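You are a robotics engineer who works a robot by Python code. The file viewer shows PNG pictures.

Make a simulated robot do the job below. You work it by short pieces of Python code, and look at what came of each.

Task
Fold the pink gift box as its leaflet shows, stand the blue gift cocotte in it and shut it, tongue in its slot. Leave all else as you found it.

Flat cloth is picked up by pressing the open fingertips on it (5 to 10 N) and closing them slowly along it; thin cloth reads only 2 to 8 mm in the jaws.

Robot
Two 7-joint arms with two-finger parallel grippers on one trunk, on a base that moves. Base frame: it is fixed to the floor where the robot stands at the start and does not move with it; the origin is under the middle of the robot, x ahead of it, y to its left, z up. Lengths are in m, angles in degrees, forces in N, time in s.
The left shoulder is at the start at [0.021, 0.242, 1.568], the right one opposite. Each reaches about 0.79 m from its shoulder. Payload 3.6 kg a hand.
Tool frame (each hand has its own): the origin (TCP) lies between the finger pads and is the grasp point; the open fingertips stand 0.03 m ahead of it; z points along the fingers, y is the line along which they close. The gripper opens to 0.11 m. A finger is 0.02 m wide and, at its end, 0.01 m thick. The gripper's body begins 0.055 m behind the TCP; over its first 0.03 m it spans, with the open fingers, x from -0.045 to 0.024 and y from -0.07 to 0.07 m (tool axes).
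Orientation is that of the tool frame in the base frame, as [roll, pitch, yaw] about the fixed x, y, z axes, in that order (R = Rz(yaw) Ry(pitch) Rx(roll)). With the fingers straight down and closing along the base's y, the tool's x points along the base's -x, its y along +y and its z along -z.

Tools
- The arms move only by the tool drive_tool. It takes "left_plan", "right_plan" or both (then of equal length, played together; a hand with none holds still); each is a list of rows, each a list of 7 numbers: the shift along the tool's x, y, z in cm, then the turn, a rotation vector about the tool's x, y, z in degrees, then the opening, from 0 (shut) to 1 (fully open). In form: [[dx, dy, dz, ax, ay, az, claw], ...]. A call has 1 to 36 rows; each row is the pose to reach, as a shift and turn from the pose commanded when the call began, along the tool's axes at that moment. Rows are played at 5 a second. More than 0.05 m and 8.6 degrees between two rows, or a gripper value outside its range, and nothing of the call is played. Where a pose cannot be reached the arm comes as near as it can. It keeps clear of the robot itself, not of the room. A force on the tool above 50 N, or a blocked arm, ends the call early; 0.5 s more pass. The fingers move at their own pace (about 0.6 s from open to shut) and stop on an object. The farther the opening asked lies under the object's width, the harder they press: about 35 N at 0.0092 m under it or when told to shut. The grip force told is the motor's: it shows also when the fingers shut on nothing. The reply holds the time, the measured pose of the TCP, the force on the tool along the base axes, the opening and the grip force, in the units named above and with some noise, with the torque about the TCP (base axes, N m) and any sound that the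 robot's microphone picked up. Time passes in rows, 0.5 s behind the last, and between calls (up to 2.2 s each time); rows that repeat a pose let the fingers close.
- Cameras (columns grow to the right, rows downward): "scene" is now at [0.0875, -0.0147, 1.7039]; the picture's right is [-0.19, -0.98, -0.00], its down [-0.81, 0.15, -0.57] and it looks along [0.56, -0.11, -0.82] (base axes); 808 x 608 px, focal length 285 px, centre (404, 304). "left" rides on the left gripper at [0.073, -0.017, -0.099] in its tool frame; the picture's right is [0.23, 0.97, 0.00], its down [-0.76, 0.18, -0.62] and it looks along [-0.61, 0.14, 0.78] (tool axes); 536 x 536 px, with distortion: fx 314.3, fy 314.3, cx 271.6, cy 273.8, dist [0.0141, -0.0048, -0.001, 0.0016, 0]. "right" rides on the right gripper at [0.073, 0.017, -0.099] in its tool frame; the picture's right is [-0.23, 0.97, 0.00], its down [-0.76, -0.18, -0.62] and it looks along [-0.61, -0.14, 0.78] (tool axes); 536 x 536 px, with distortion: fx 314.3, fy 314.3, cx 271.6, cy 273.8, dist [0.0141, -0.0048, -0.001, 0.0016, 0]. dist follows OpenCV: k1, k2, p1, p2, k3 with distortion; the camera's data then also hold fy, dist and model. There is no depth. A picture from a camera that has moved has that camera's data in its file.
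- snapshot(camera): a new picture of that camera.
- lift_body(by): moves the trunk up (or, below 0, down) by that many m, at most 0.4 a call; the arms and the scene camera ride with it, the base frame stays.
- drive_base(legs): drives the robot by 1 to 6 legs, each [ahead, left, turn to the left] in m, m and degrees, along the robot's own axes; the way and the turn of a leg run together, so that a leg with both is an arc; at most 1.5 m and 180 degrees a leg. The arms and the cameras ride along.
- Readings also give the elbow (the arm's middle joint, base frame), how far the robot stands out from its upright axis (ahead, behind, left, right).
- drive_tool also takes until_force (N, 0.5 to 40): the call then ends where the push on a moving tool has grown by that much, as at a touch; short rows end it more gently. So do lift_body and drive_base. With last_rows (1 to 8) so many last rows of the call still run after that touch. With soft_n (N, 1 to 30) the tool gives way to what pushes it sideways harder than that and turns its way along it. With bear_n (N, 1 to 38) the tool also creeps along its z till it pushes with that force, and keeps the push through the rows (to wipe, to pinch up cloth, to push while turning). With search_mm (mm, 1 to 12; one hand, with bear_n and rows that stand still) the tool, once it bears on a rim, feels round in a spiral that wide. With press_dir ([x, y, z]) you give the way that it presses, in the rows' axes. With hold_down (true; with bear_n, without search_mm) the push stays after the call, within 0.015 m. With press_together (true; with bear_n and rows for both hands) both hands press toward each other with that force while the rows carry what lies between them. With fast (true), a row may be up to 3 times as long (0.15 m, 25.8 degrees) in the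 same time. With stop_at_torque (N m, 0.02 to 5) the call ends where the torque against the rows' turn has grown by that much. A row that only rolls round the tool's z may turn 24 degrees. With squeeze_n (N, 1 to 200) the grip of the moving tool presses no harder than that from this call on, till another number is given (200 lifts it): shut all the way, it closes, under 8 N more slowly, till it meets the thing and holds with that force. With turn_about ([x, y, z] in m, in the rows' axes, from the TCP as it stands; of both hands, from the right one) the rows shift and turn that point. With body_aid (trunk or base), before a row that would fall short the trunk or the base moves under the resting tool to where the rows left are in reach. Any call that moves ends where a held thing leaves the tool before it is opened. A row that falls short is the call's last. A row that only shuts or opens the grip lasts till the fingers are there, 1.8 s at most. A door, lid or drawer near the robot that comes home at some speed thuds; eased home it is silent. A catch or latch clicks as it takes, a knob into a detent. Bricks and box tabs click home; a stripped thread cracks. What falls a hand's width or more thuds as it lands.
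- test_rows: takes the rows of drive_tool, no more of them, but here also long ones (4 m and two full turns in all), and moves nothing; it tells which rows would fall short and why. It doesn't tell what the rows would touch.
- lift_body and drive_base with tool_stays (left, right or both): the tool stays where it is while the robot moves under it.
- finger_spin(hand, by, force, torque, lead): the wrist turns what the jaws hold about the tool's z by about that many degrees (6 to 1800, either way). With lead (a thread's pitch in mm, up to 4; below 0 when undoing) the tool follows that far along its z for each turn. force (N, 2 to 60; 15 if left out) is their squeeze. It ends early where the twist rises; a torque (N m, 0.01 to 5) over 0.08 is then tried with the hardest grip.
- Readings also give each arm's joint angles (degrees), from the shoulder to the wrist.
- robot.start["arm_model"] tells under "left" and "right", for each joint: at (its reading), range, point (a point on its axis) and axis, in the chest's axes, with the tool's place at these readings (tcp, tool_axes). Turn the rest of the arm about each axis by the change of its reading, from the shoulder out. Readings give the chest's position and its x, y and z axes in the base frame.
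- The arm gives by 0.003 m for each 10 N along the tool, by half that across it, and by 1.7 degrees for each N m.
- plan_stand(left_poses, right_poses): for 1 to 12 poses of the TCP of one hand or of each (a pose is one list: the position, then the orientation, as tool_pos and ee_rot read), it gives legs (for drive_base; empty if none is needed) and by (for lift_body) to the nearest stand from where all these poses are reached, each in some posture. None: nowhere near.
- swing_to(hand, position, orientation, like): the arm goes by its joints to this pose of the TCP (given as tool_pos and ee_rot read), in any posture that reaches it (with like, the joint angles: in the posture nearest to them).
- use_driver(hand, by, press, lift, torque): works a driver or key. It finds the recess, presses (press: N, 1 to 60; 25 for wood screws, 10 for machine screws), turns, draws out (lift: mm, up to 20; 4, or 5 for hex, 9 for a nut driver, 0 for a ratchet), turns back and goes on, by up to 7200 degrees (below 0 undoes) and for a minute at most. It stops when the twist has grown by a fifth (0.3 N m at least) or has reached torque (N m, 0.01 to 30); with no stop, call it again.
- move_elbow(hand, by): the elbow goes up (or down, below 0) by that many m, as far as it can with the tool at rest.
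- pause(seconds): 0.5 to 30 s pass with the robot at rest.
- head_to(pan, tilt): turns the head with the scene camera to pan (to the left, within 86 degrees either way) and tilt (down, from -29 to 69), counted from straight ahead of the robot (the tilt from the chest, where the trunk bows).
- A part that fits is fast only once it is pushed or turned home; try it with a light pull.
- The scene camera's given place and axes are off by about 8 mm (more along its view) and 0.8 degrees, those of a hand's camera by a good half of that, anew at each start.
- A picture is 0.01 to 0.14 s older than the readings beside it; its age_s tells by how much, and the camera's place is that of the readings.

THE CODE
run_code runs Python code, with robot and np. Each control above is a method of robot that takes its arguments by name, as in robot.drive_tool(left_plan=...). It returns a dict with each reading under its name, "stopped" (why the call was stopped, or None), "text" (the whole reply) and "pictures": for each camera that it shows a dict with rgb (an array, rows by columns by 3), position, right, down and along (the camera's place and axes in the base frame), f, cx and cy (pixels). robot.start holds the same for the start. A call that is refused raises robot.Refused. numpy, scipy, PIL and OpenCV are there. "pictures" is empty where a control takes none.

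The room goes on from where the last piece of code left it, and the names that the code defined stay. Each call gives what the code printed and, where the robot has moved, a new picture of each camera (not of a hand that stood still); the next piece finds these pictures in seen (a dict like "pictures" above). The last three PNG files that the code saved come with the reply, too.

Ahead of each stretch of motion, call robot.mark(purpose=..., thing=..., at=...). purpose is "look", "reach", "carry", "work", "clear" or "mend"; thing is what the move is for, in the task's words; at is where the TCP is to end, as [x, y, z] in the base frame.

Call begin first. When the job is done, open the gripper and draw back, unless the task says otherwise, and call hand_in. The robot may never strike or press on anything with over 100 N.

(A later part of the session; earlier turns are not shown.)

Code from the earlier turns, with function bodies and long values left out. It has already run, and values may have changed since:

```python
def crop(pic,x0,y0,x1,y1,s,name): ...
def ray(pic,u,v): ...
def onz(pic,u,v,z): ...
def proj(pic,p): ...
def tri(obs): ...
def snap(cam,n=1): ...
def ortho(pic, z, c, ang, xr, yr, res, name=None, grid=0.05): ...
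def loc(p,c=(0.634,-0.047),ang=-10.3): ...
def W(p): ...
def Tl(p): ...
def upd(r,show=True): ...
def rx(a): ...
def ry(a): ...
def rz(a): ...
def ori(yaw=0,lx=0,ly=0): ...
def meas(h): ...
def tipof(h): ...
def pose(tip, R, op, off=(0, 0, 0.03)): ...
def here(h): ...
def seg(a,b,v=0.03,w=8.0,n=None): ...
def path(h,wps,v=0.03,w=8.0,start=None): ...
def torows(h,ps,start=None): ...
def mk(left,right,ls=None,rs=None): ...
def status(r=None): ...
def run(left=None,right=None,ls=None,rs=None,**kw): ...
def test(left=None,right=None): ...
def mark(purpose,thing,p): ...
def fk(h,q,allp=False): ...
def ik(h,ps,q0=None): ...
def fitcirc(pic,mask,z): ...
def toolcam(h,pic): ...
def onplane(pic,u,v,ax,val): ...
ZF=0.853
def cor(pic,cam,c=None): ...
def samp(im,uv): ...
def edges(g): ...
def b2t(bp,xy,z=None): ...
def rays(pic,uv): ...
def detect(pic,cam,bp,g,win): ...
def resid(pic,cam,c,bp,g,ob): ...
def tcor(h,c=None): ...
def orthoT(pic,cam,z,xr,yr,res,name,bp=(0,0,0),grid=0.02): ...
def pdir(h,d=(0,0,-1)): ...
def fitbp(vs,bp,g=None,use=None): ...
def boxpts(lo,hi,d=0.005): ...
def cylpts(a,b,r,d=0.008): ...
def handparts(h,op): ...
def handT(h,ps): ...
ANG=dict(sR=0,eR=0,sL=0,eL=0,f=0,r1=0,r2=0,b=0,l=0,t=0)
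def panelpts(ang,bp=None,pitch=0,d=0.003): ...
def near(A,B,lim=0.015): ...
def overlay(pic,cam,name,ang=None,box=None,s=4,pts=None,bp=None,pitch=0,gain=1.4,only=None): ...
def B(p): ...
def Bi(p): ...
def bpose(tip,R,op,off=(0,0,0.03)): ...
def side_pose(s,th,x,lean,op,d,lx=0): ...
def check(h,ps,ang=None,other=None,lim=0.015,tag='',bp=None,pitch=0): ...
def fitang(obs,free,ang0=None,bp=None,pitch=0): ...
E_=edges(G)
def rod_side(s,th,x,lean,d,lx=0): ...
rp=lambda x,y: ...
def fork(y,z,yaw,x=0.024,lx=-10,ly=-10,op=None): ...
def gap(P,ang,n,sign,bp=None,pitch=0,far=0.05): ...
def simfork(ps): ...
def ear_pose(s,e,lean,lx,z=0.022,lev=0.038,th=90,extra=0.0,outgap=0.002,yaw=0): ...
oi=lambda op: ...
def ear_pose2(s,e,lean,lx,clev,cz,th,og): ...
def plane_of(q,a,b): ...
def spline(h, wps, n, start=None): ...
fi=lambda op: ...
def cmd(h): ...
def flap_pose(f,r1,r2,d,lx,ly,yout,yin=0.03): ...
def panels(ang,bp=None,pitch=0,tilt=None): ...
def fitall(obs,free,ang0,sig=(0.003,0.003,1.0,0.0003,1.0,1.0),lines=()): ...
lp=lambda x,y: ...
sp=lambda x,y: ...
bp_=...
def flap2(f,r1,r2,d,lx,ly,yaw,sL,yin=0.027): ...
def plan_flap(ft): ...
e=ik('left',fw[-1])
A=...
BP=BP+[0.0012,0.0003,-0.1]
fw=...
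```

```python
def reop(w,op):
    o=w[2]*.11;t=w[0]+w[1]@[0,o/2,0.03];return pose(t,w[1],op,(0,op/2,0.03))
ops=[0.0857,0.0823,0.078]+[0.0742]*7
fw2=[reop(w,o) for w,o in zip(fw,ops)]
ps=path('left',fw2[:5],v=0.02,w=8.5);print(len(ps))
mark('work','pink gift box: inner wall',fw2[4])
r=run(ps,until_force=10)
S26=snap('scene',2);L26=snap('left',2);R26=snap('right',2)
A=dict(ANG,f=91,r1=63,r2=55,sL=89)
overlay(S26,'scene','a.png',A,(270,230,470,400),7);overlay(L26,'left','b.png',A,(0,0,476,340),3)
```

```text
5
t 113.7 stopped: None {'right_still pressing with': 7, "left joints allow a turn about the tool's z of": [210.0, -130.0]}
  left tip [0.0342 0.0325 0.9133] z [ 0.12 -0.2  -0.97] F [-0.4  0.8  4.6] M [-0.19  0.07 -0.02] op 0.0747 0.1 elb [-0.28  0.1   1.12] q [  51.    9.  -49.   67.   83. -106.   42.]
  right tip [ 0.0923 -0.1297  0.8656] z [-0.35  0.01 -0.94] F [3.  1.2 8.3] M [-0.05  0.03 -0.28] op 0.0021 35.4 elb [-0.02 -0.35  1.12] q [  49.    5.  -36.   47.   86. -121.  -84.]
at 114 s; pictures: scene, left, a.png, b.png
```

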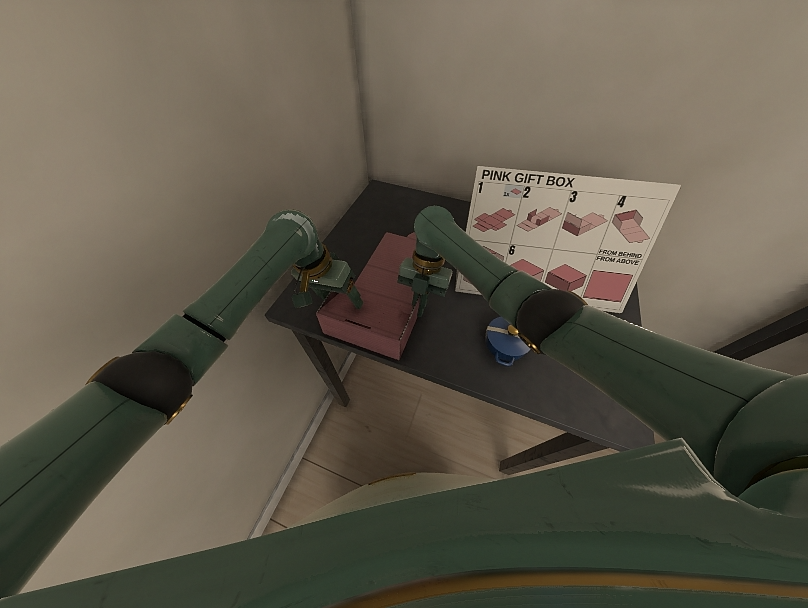

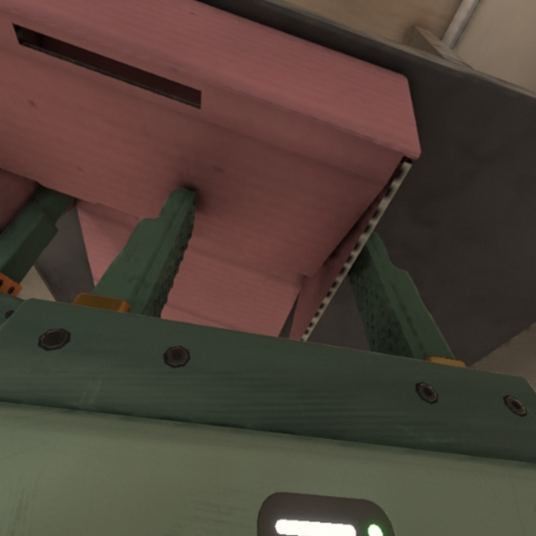

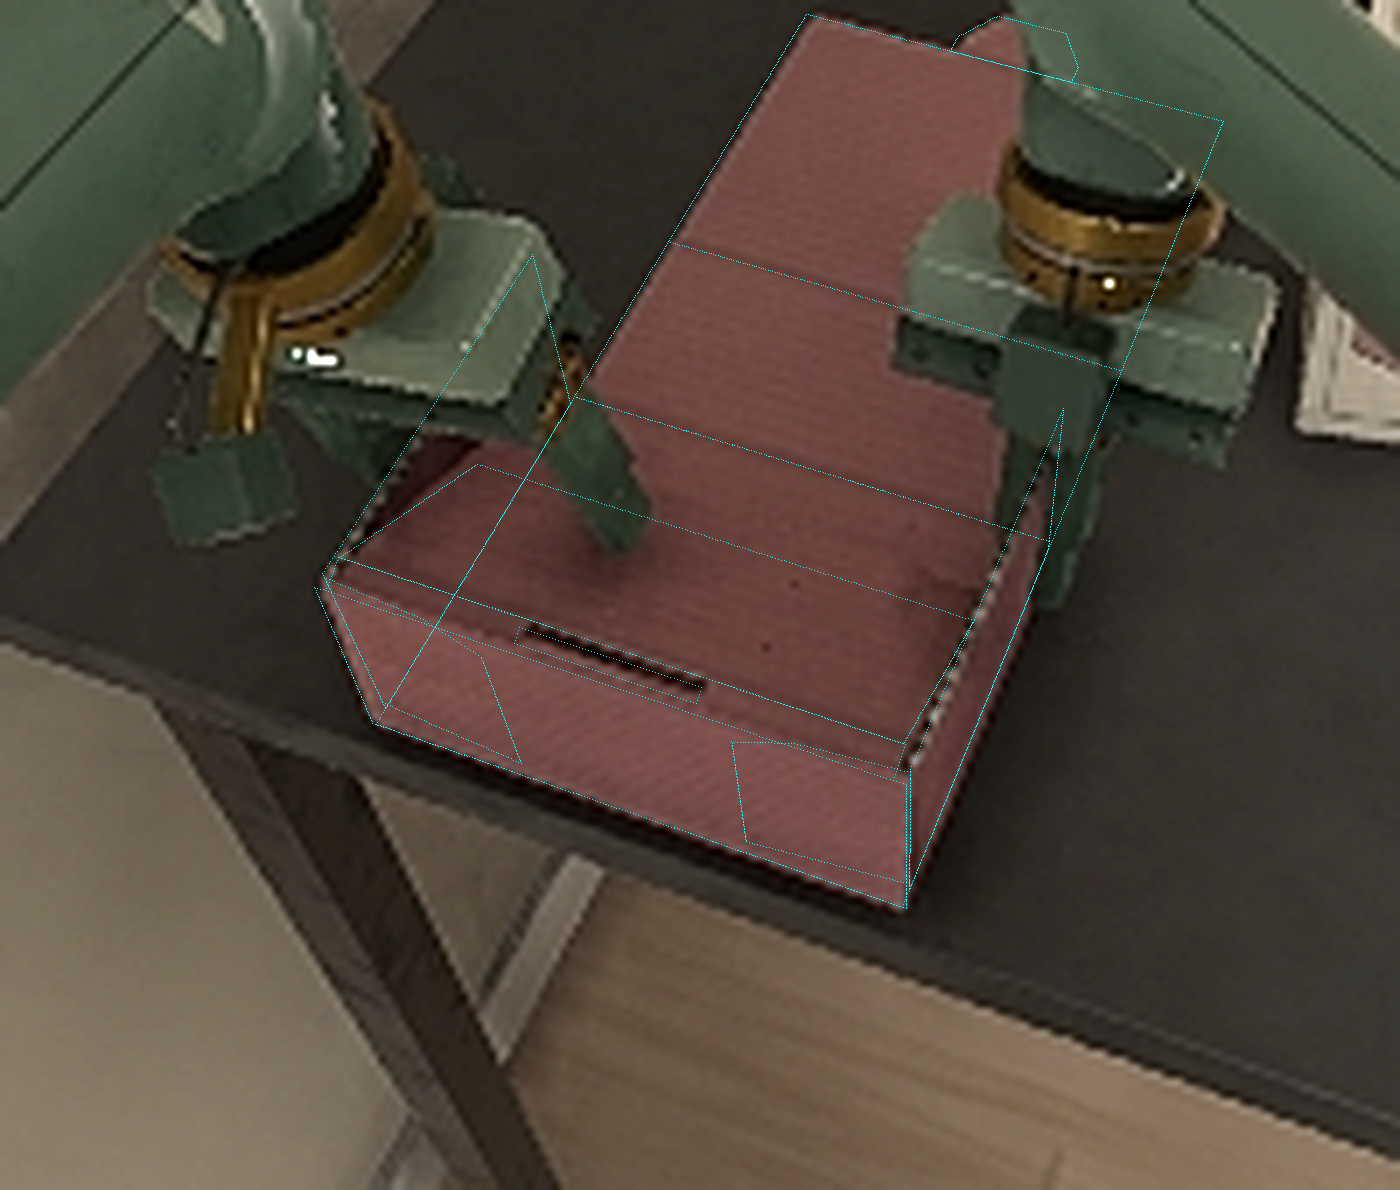

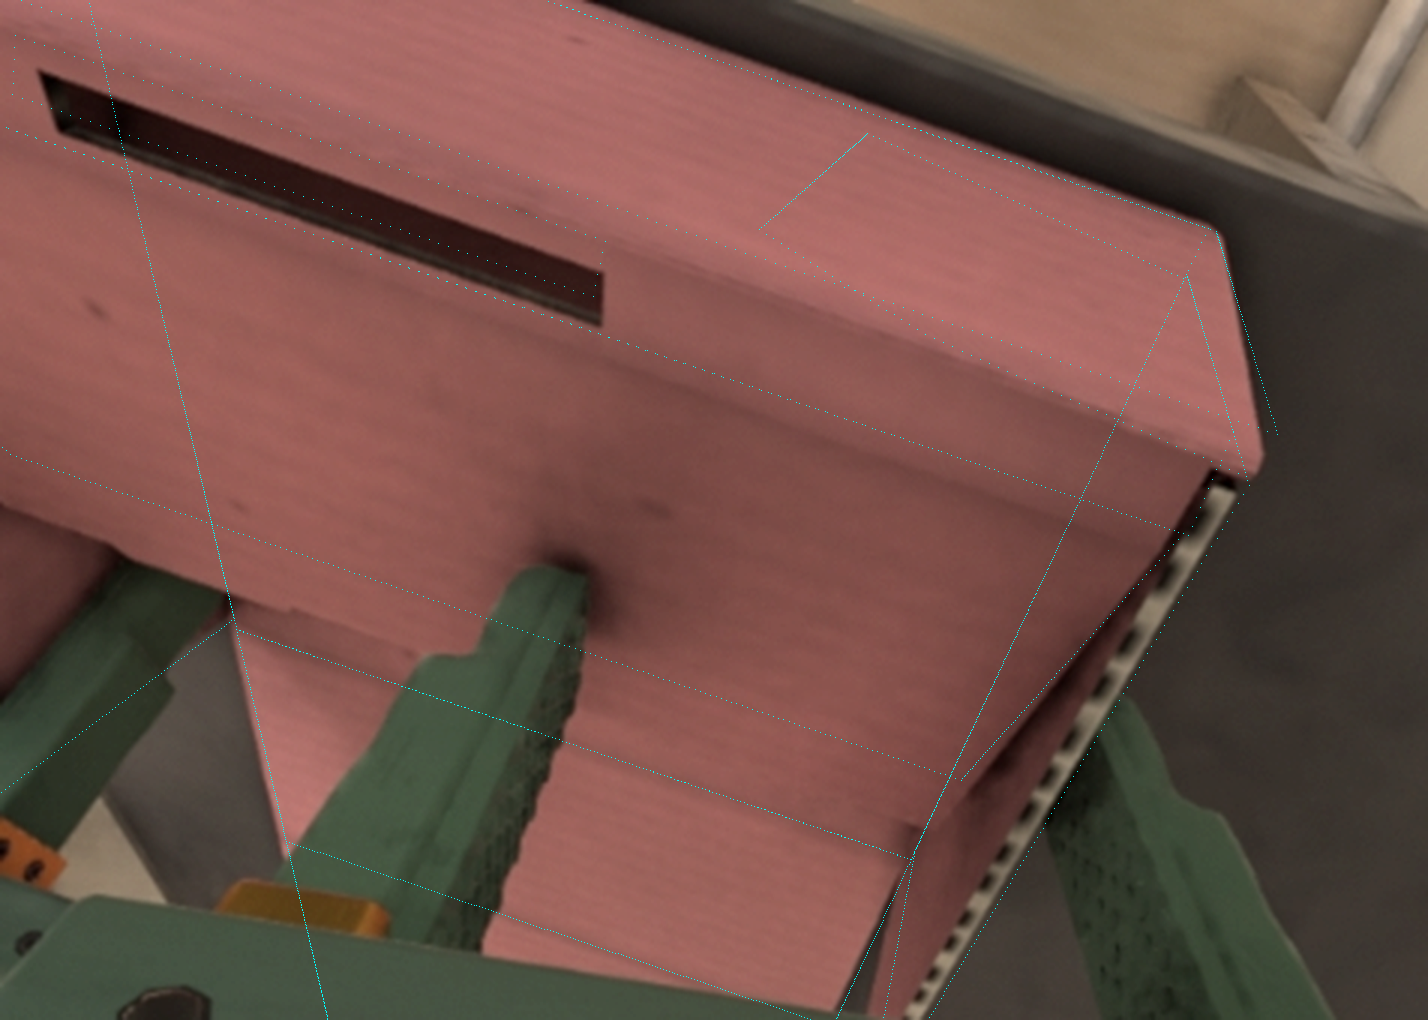

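```python
ps=path('left',fw2[5:],v=0.007,w=8.5)
mark('work','pink gift box: inner wall',fw2[-1])
r=run(ps,until_force=15)
S27=snap('scene',2);L27=snap('left',2);R27=snap('right',2)
A=dict(ANG,f=90,r1=85,r2=95,sL=89)
overlay(R27,'right','a.png',A,(0,230,330,370),5,gain=2);overlay(L27,'left','b.png',A,(0,0,476,340),3)
```

```text
t 116.3 stopped: None {'right_still pressing with': 7, "left joints allow a turn about the tool's z of": [220.0, -120.0]}
  left tip [-0.0019  0.0294  0.8853] z [-0.05 -0.03 -1.  ] F [6.1 0.6 2.1] M [-0.08 -0.15  0.28] op 0.0744 0.1 elb [-0.28  0.09  1.12] q [  50.    8.  -56.   67.   82. -116.   53.]
  right tip [ 0.0898 -0.1299  0.8657] z [-0.35 -0.   -0.94] F [-2.7  0.   6.7] M [-0.17  0.04  0.69] op 0.0022 34.6 elb [-0.02 -0.35  1.12] q [  50.    4.  -37.   47.   87. -122.  -85.]
at 116 s; pictures: scene, left, a.png, b.png
```

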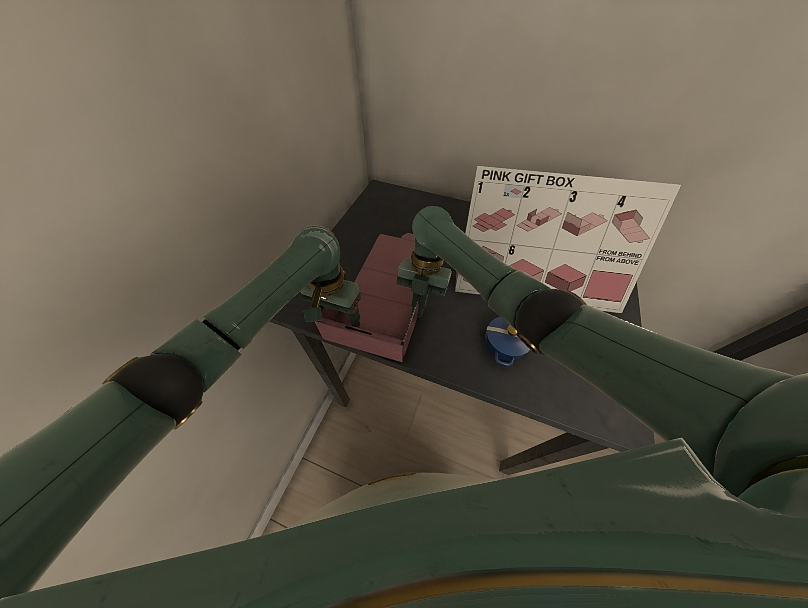

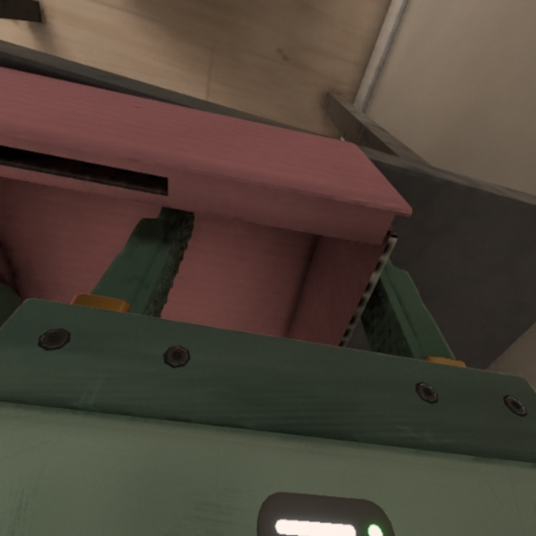

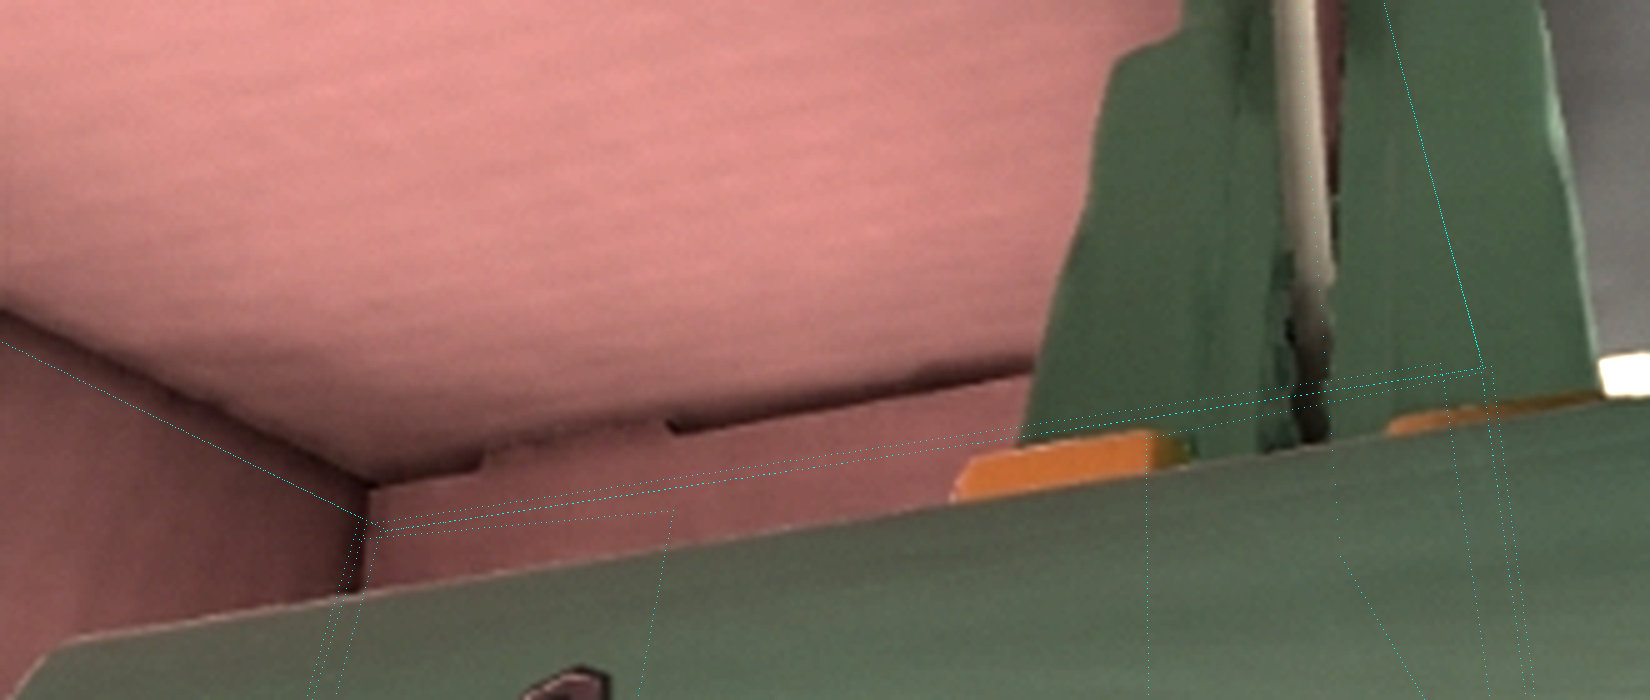

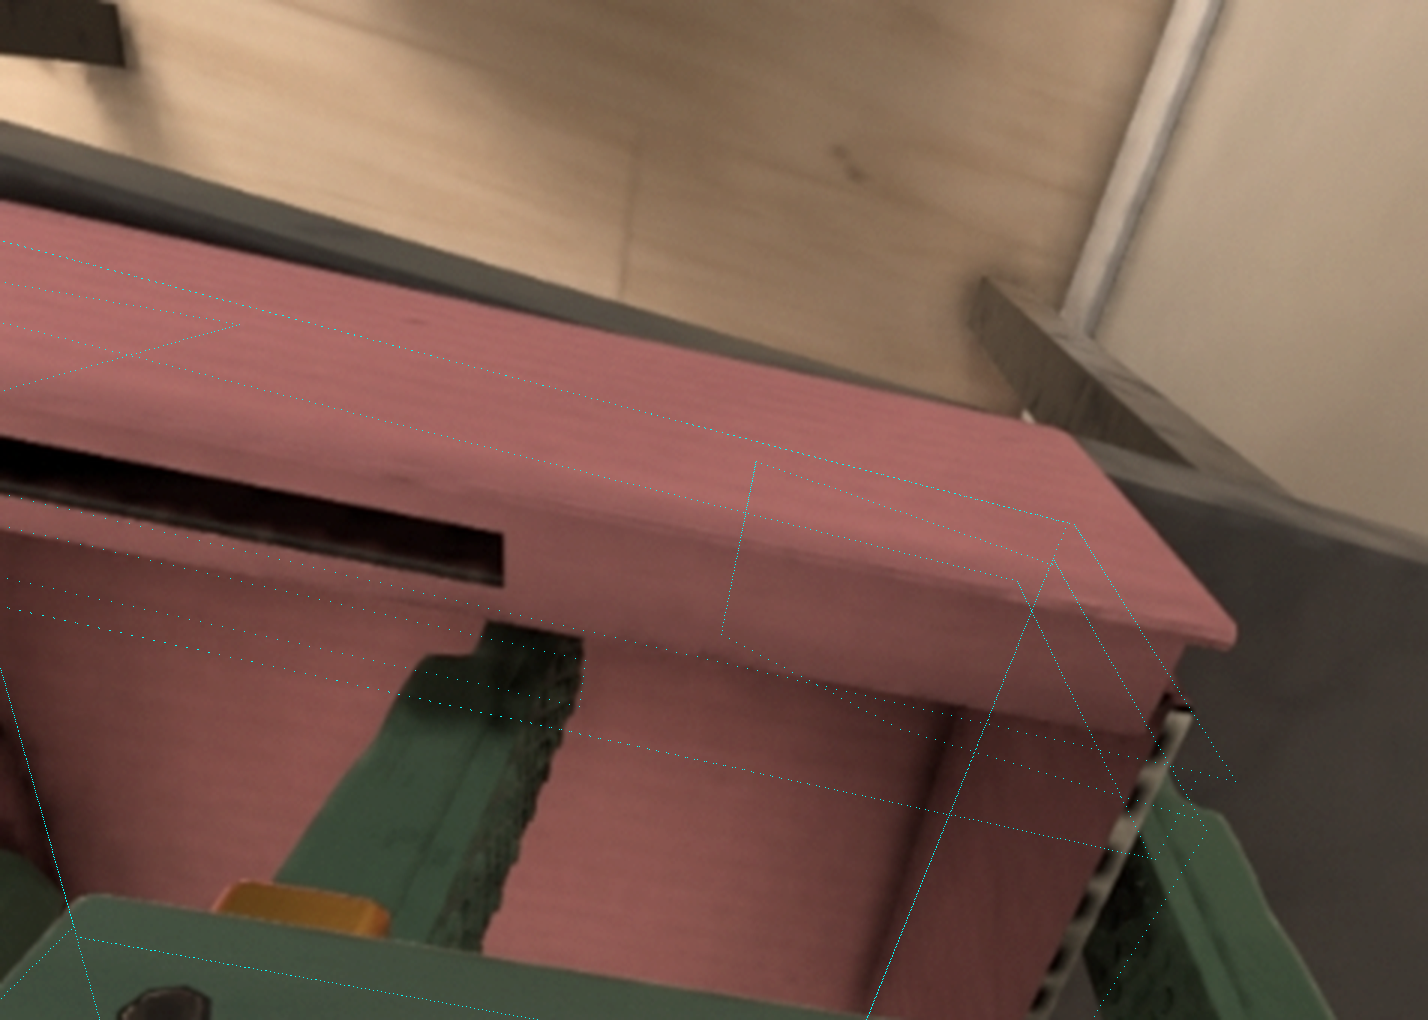

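```python
crop(S27,300,225,440,375,8,'a.png')
useLid=[i for i,e in enumerate(E_) if e[0][0]>0.151]
bp2=fitbp([(S27,'scene'),(R27,'right')],BP+[-0.008,-0.006,3.3],use=useLid)
rq=lambda x,y:(x/5,230+y/5)
BPold=BP.copy();BP=bp2
obs=[(L27,'left',lp(1237,628),'f',(-.083,.0975,-.0015)),(L27,'left',lp(1070,433),'f',(0,.0975,-.0015)),(L27,'left',lp(1180,711),'sL',(0,.083)),(L27,'left',lp(503,533),'rim',(-.003,.03,-.0015)),(L27,'left',lp(503,587),'rim',(-.008,.03,-.0015)),
(R27,'right',rq(677,436),'in',(-.0803,.0345,-.0015)),(R27,'right',rq(478,469),'in',(-.0803,.071,-.0015)),(R27,'right',rq(372,489),'in',(-.0803,.0905,-.0015))]
A,bp_,tl_=fitall(obs,['f','r1','r2','sL'],dict(ANG,f=88,r1=83,r2=86,sL=90),sig=(0.001,0.001,0.3,0.0003,0.3,0.3))
print(gap(handT('left',here('left'))['f-'],A,'in',-1,bp_),gap(handT('left',here('left'))['f+'],A,'sL',-1,bp_))
R,p,_=panels(A,bp_)['in'];print('tab',Bi(R@[-.0833,0,0]+p))
```

```text
bp [-0.037  -0.0362  1.8282] [77, 24] 0.2889194694403269
{'f': 89.2, 'r1': 108.3, 'r2': 57.5, 'sL': 90.1} bp [-0.0368 -0.0374  1.7716] tilt [-0.     -0.0837  0.1762] res [-0.4 -0.1 -1.6 -0.8 -0.   0.1  0.3  1.2  1.3 -1.   0.7  0.5 -0.3  1.1 -0.4  1.1]
(np.float64(0.0023543093141160827), array([-0.0464,  0.0201])) (np.float64(0.004649008645815866), array([0.0419, 0.0321]))
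tab [ 0.0311 -0.0012 -0.0008]
at 116 s; pictures: a.png
```

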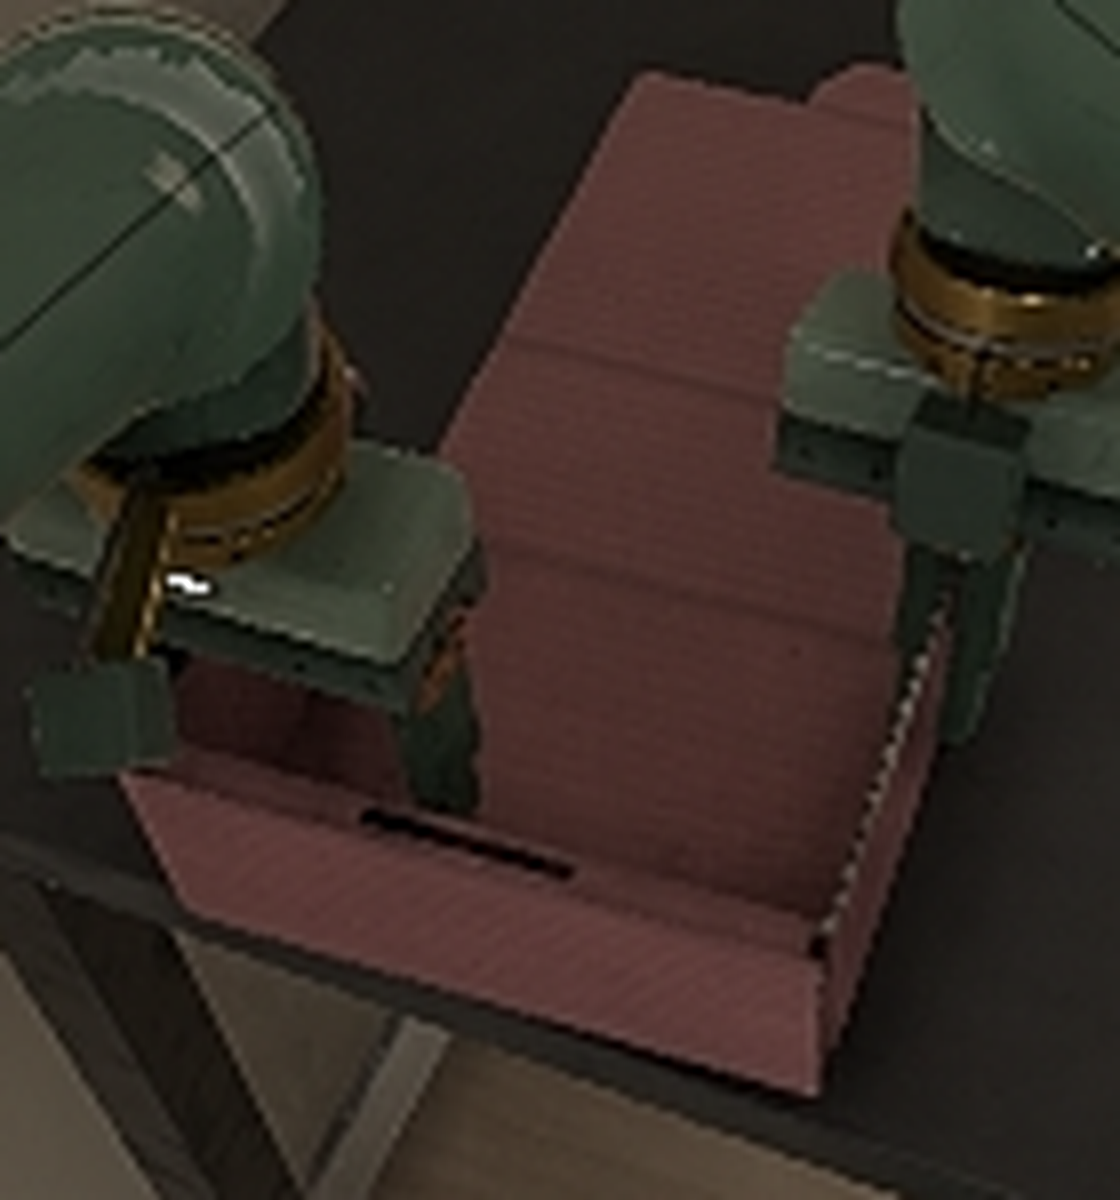

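```python
BP=bp_.copy()
mark('work','pink gift box',meas('right')[0])
r=run(right=[here('right')]*3,bear_n=22,press_dir=pdir('right'),hold_down=True)
p,R,c=here('left');a=(p+[-0.017,0.006,0.001],R,c)
mark('work','pink gift box: inner wall',a)
r=run(seg(here('left'),a,n=5),until_force=16)
S28=snap('scene',2);L28=snap('left',2);R28=snap('right',2)
bp2=fitbp([(S28,'scene'),(R28,'right')],BP,use=useLid)
A=dict(ANG,f=90,r1=85,r2=95,sL=90)
overlay(R28,'right','a.png',None,(0,230,330,370),5,gain=2);overlay(L28,'left','b.png',A,(0,0,476,340),3,bp=bp2)
```

```text
t 117.2 stopped: None {'left_mean force': [8.18, -1.24, 2.3], 'right_mean force': [-6.37, -1.99, 19.0], 'right_still pressing with': 22, "right joints allow a turn about the tool's z of": [260.0, -80.0]}
  left tip [-0.002   0.0284  0.8864] z [-0.04 -0.03 -1.  ] F [ 7.6 -0.   1.6] M [-0.11 -0.19  0.3 ] op 0.0744 0.1 elb [-0.28  0.09  1.12] q [  50.    8.  -56.   67.   82. -116.   52.]
  right tip [ 0.0897 -0.1297  0.8657] z [-0.35 -0.   -0.94] F [-7.  -4.1 23.3] M [-0.3   0.36  0.67] op 0.0022 35.4 elb [-0.01 -0.35  1.12] q [  50.    4.  -37.   46.   86. -122.  -86.]
t 118.5 stopped: None {'right_still pressing with': 22, "left joints allow a turn about the tool's z of": [220.0, -120.0]}
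  left tip [-0.0184  0.0339  0.8878] z [-0.03 -0.04 -1.  ] F [15. -2.  5.] M [-0.3  -0.35  0.63] op 0.0749 1.8 elb [-0.29  0.1   1.11] q [  48.   11.  -55.   73.   84. -118.   56.]
  right tip [ 0.0874 -0.1284  0.8665] z [-0.35 -0.   -0.94] F [-12.2  -0.6  21.8] M [-0.23 -0.32  0.87] op 0.0038 35.2 elb [-0.02 -0.34  1.12] q [  50.    4.  -37.   46.   86. -122.  -86.]
bp [-0.0447 -0.0471  6.5978] [79, 25] 0.11339426048200002
at 119 s; pictures: scene, left, a.png, b.png
```

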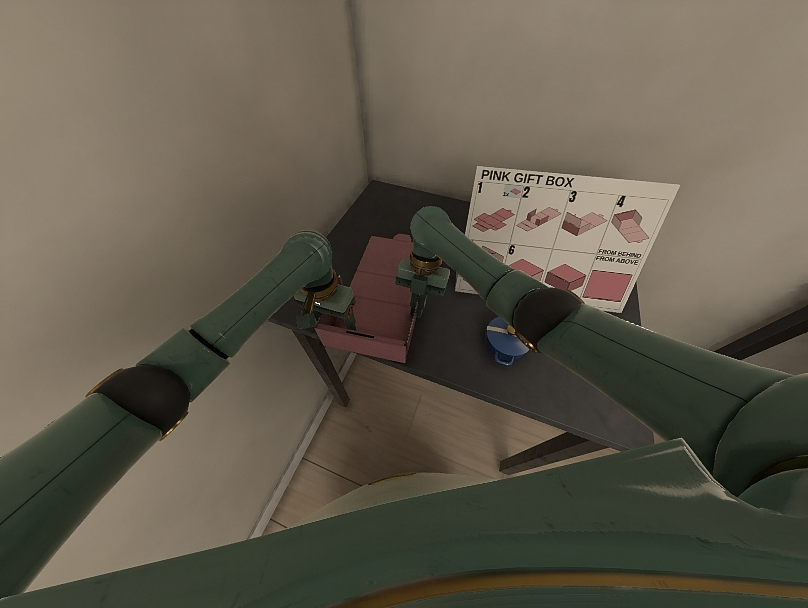

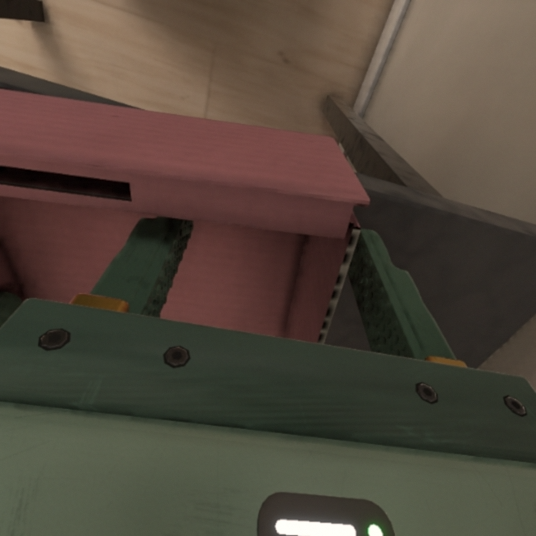

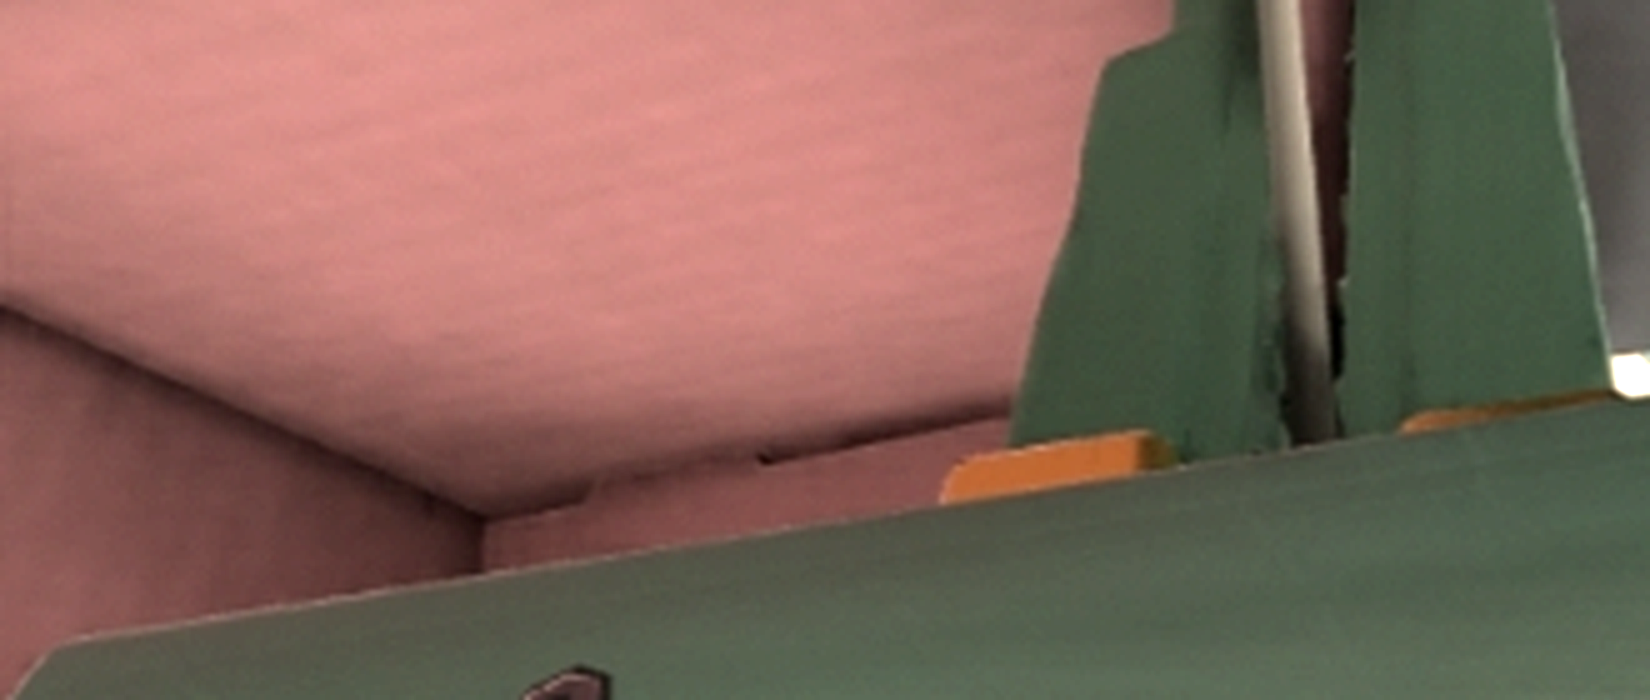

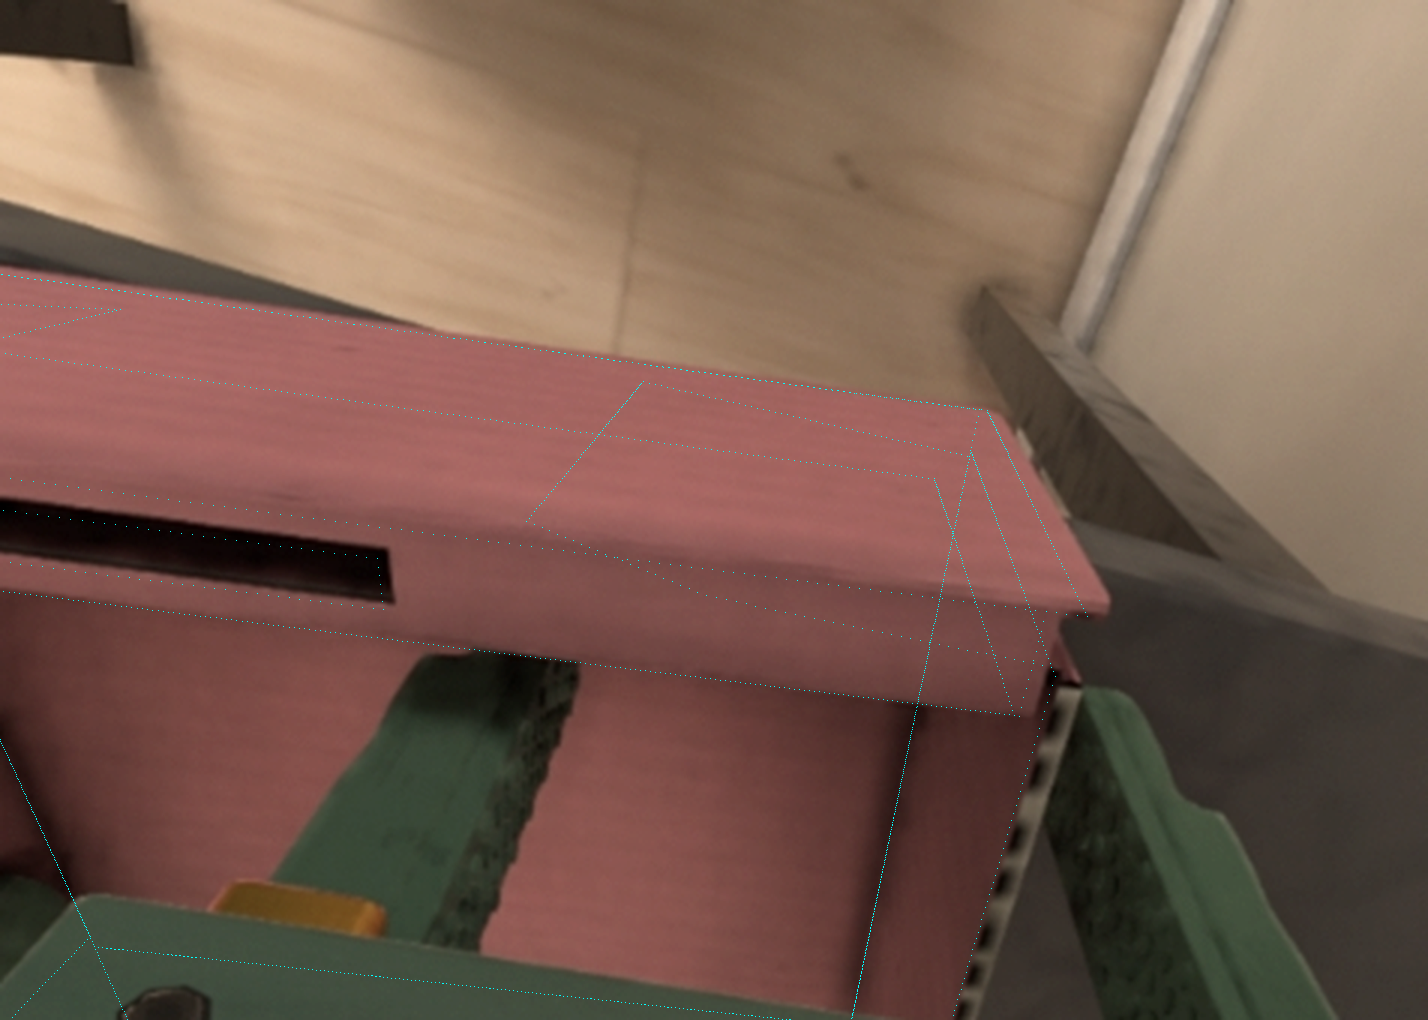

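```python
BP=bp2.copy()
obs=[(L28,'left',lp(1109,603),'f',(-.083,.0975,-.0015)),(L28,'left',lp(1003,414),'f',(0,.0975,-.0015)),(L28,'left',lp(1070,686),'sL',(0,.083)),(L28,'left',lp(388,549),'rim',(-.003,.03,-.0015)),(L28,'left',lp(396,603),'rim',(-.008,.03,-.0015)),
(R28,'right',rq(769,465),'in',(-.0803,.0345,-.0015)),(R28,'right',rq(585,501),'in',(-.0803,.071,-.0015)),(R28,'right',rq(485,521),'in',(-.0803,.0905,-.0015))]
A,bp_,tl_=fitall(obs,['f','r1','r2','sL'],dict(ANG,f=88,r1=83,r2=86,sL=90),sig=(0.001,0.001,0.3,0.0003,0.3,0.3))
print(gap(handT('left',here('left'))['f-'],A,'in',-1,bp_))
R,p,_=panels(A,bp_)['in'];print('tab',Bi(R@[-.0833,0,0]+p))
p,R=meas('left');print('inner pad tip',Bi(p+R@[0,-0.0374,0.03]))
for uv in (rq(600,480),rq(757,454)): print(Bi(onz(cor(R28,'right'),*uv,ZF)))
BP=BPold*0+[-0.037,-0.0362,1.828]
for uv in (rq(487,448),rq(665,421)): print('before',Bi(onz(cor(R27,'right'),*uv,ZF)))
BP=bp_.copy()
crop(R28,80,300,210,350,12,'a.png')
```

```text
{'f': 89.0, 'r1': 100.8, 'r2': 69.7, 'sL': 89.7} bp [-0.0444 -0.0457  6.2413] tilt [ 0.     -0.0565  0.0675] res [-0.3 -0.9 -1.5 -1.2 -0.   0.2 -0.1  1.5  0.5 -0.3  0.1  0.1 -0.4  0.6  0.2  0.6]
(np.float64(0.000893876422426389), array([-0.0438,  0.0315]))
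tab [ 0.025   0.0013 -0.0008]
inner pad tip [0.0312 0.0403 0.0378]
[0.0317 0.0644 0.0015]
[0.029  0.0361 0.0015]
before [0.0381 0.0631 0.0015]
before [0.0364 0.0334 0.0015]
at 119 s; pictures: a.png
```

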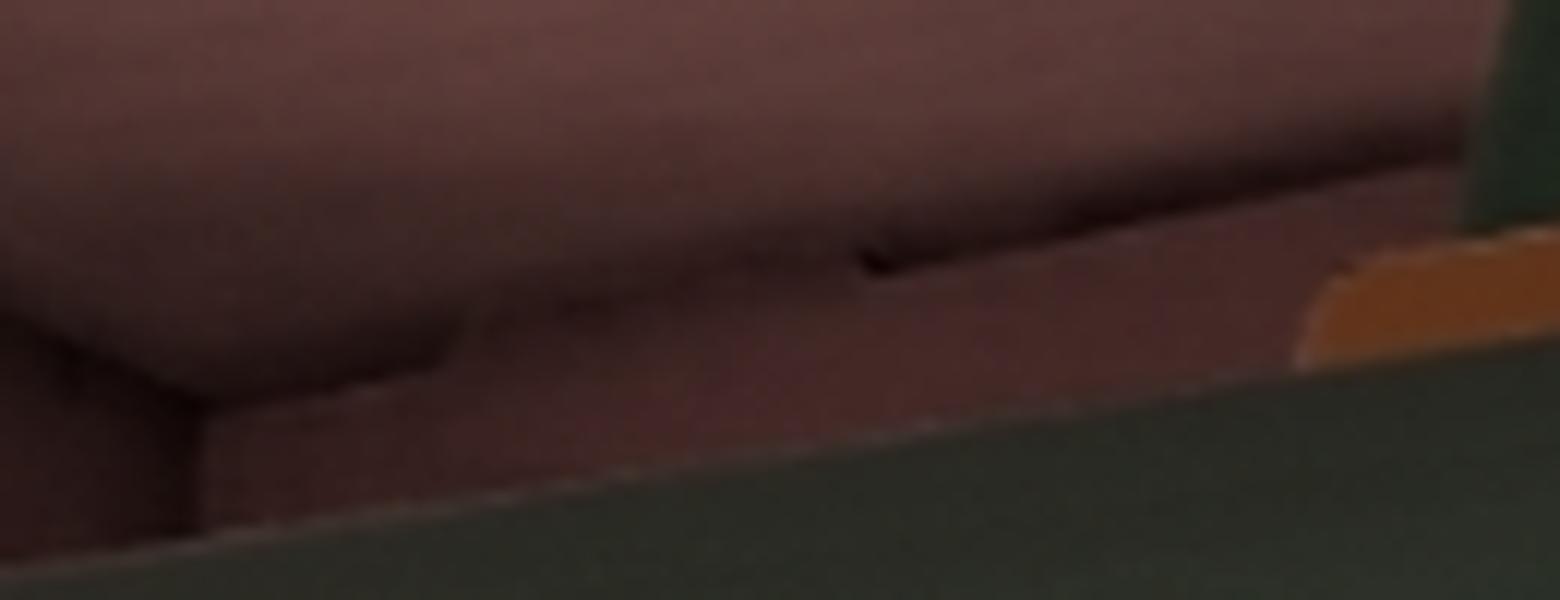

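```python
ANG.update(A)
p,R=meas('left');piv=Bi(p+R@[0.01,-0.0374,0.03]);print(piv)
def pv(yaw,op,dx=0.0,lx=1.0,ly=0): return bpose(piv+[dx,0,-0.002],ori(yaw,lx,ly),op,(0.01,-op/2,0.03))
ys=np.linspace(2,90,12);ps=[pv(y,0.0745 if y<55 else np.interp(y,[55,90],[0.0745,0.045]),dx=0.0005) for y in ys]+[pv(90,o,dx=0.0005) for o in (0.039,0.034,0.029)]
for i in (3,6,7,8,9,11,14): check('left',ps[i],ANG,tag=i)
test(ps)
mark('work','pink gift box: inner wall',ps[-1])
r=run(ps)
S29=snap('scene',2);L29=snap('left',2);R29=snap('right',2)
bp2=fitbp([(S29,'scene'),(R29,'right')],BP,use=useLid)
overlay(R29,'right','a.png',None,(0,230,330,370),5,gain=2);overlay(L29,'left','b.png',ANG,(0,0,476,340),3,bp=bp2)
```

```text
[0.0207 0.0402 0.0381]
3 |hand  |env  |box f-/in:4
6 |hand  |env  |box f-/in:4
7 |hand  |env  |box f-/in:4
8 |hand  |env  |box f-/in:4
9 |hand  |env  |box f-/in:4
11 |hand  |env  |box f-/in:4
14 |hand  |env  |box f-/in:4 f+/f:6 f+/rim:6
test: every row is in reach
t 121.9 stopped: None {'right_still pressing with': 22, "left joints allow a turn about the tool's z of": [330.0, -10.0]}
  left tip [-0.0484  0.0076  0.8847] z [-0.04  0.01 -1.  ] F [1.7 1.4 1. ] M [ 0.02 -0.05  0.05] op 0.0291 0.3 elb [-0.32  0.09  1.08] q [  40.   10.  -52.   84.   81. -128.  160.]
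  right tip [ 0.0894 -0.1267  0.8655] z [-0.34  0.01 -0.94] F [-6.4  1.5 22.2] M [0.08 0.18 0.64] op 0.0038 35.0 elb [-0.02 -0.35  1.12] q [  50.    4.  -36.   47.   86. -121.  -87.]
bp [-0.0442 -0.0426  6.1539] [71, 25] 0.25333561481096606
at 122 s; pictures: scene, left, a.png, b.png
```

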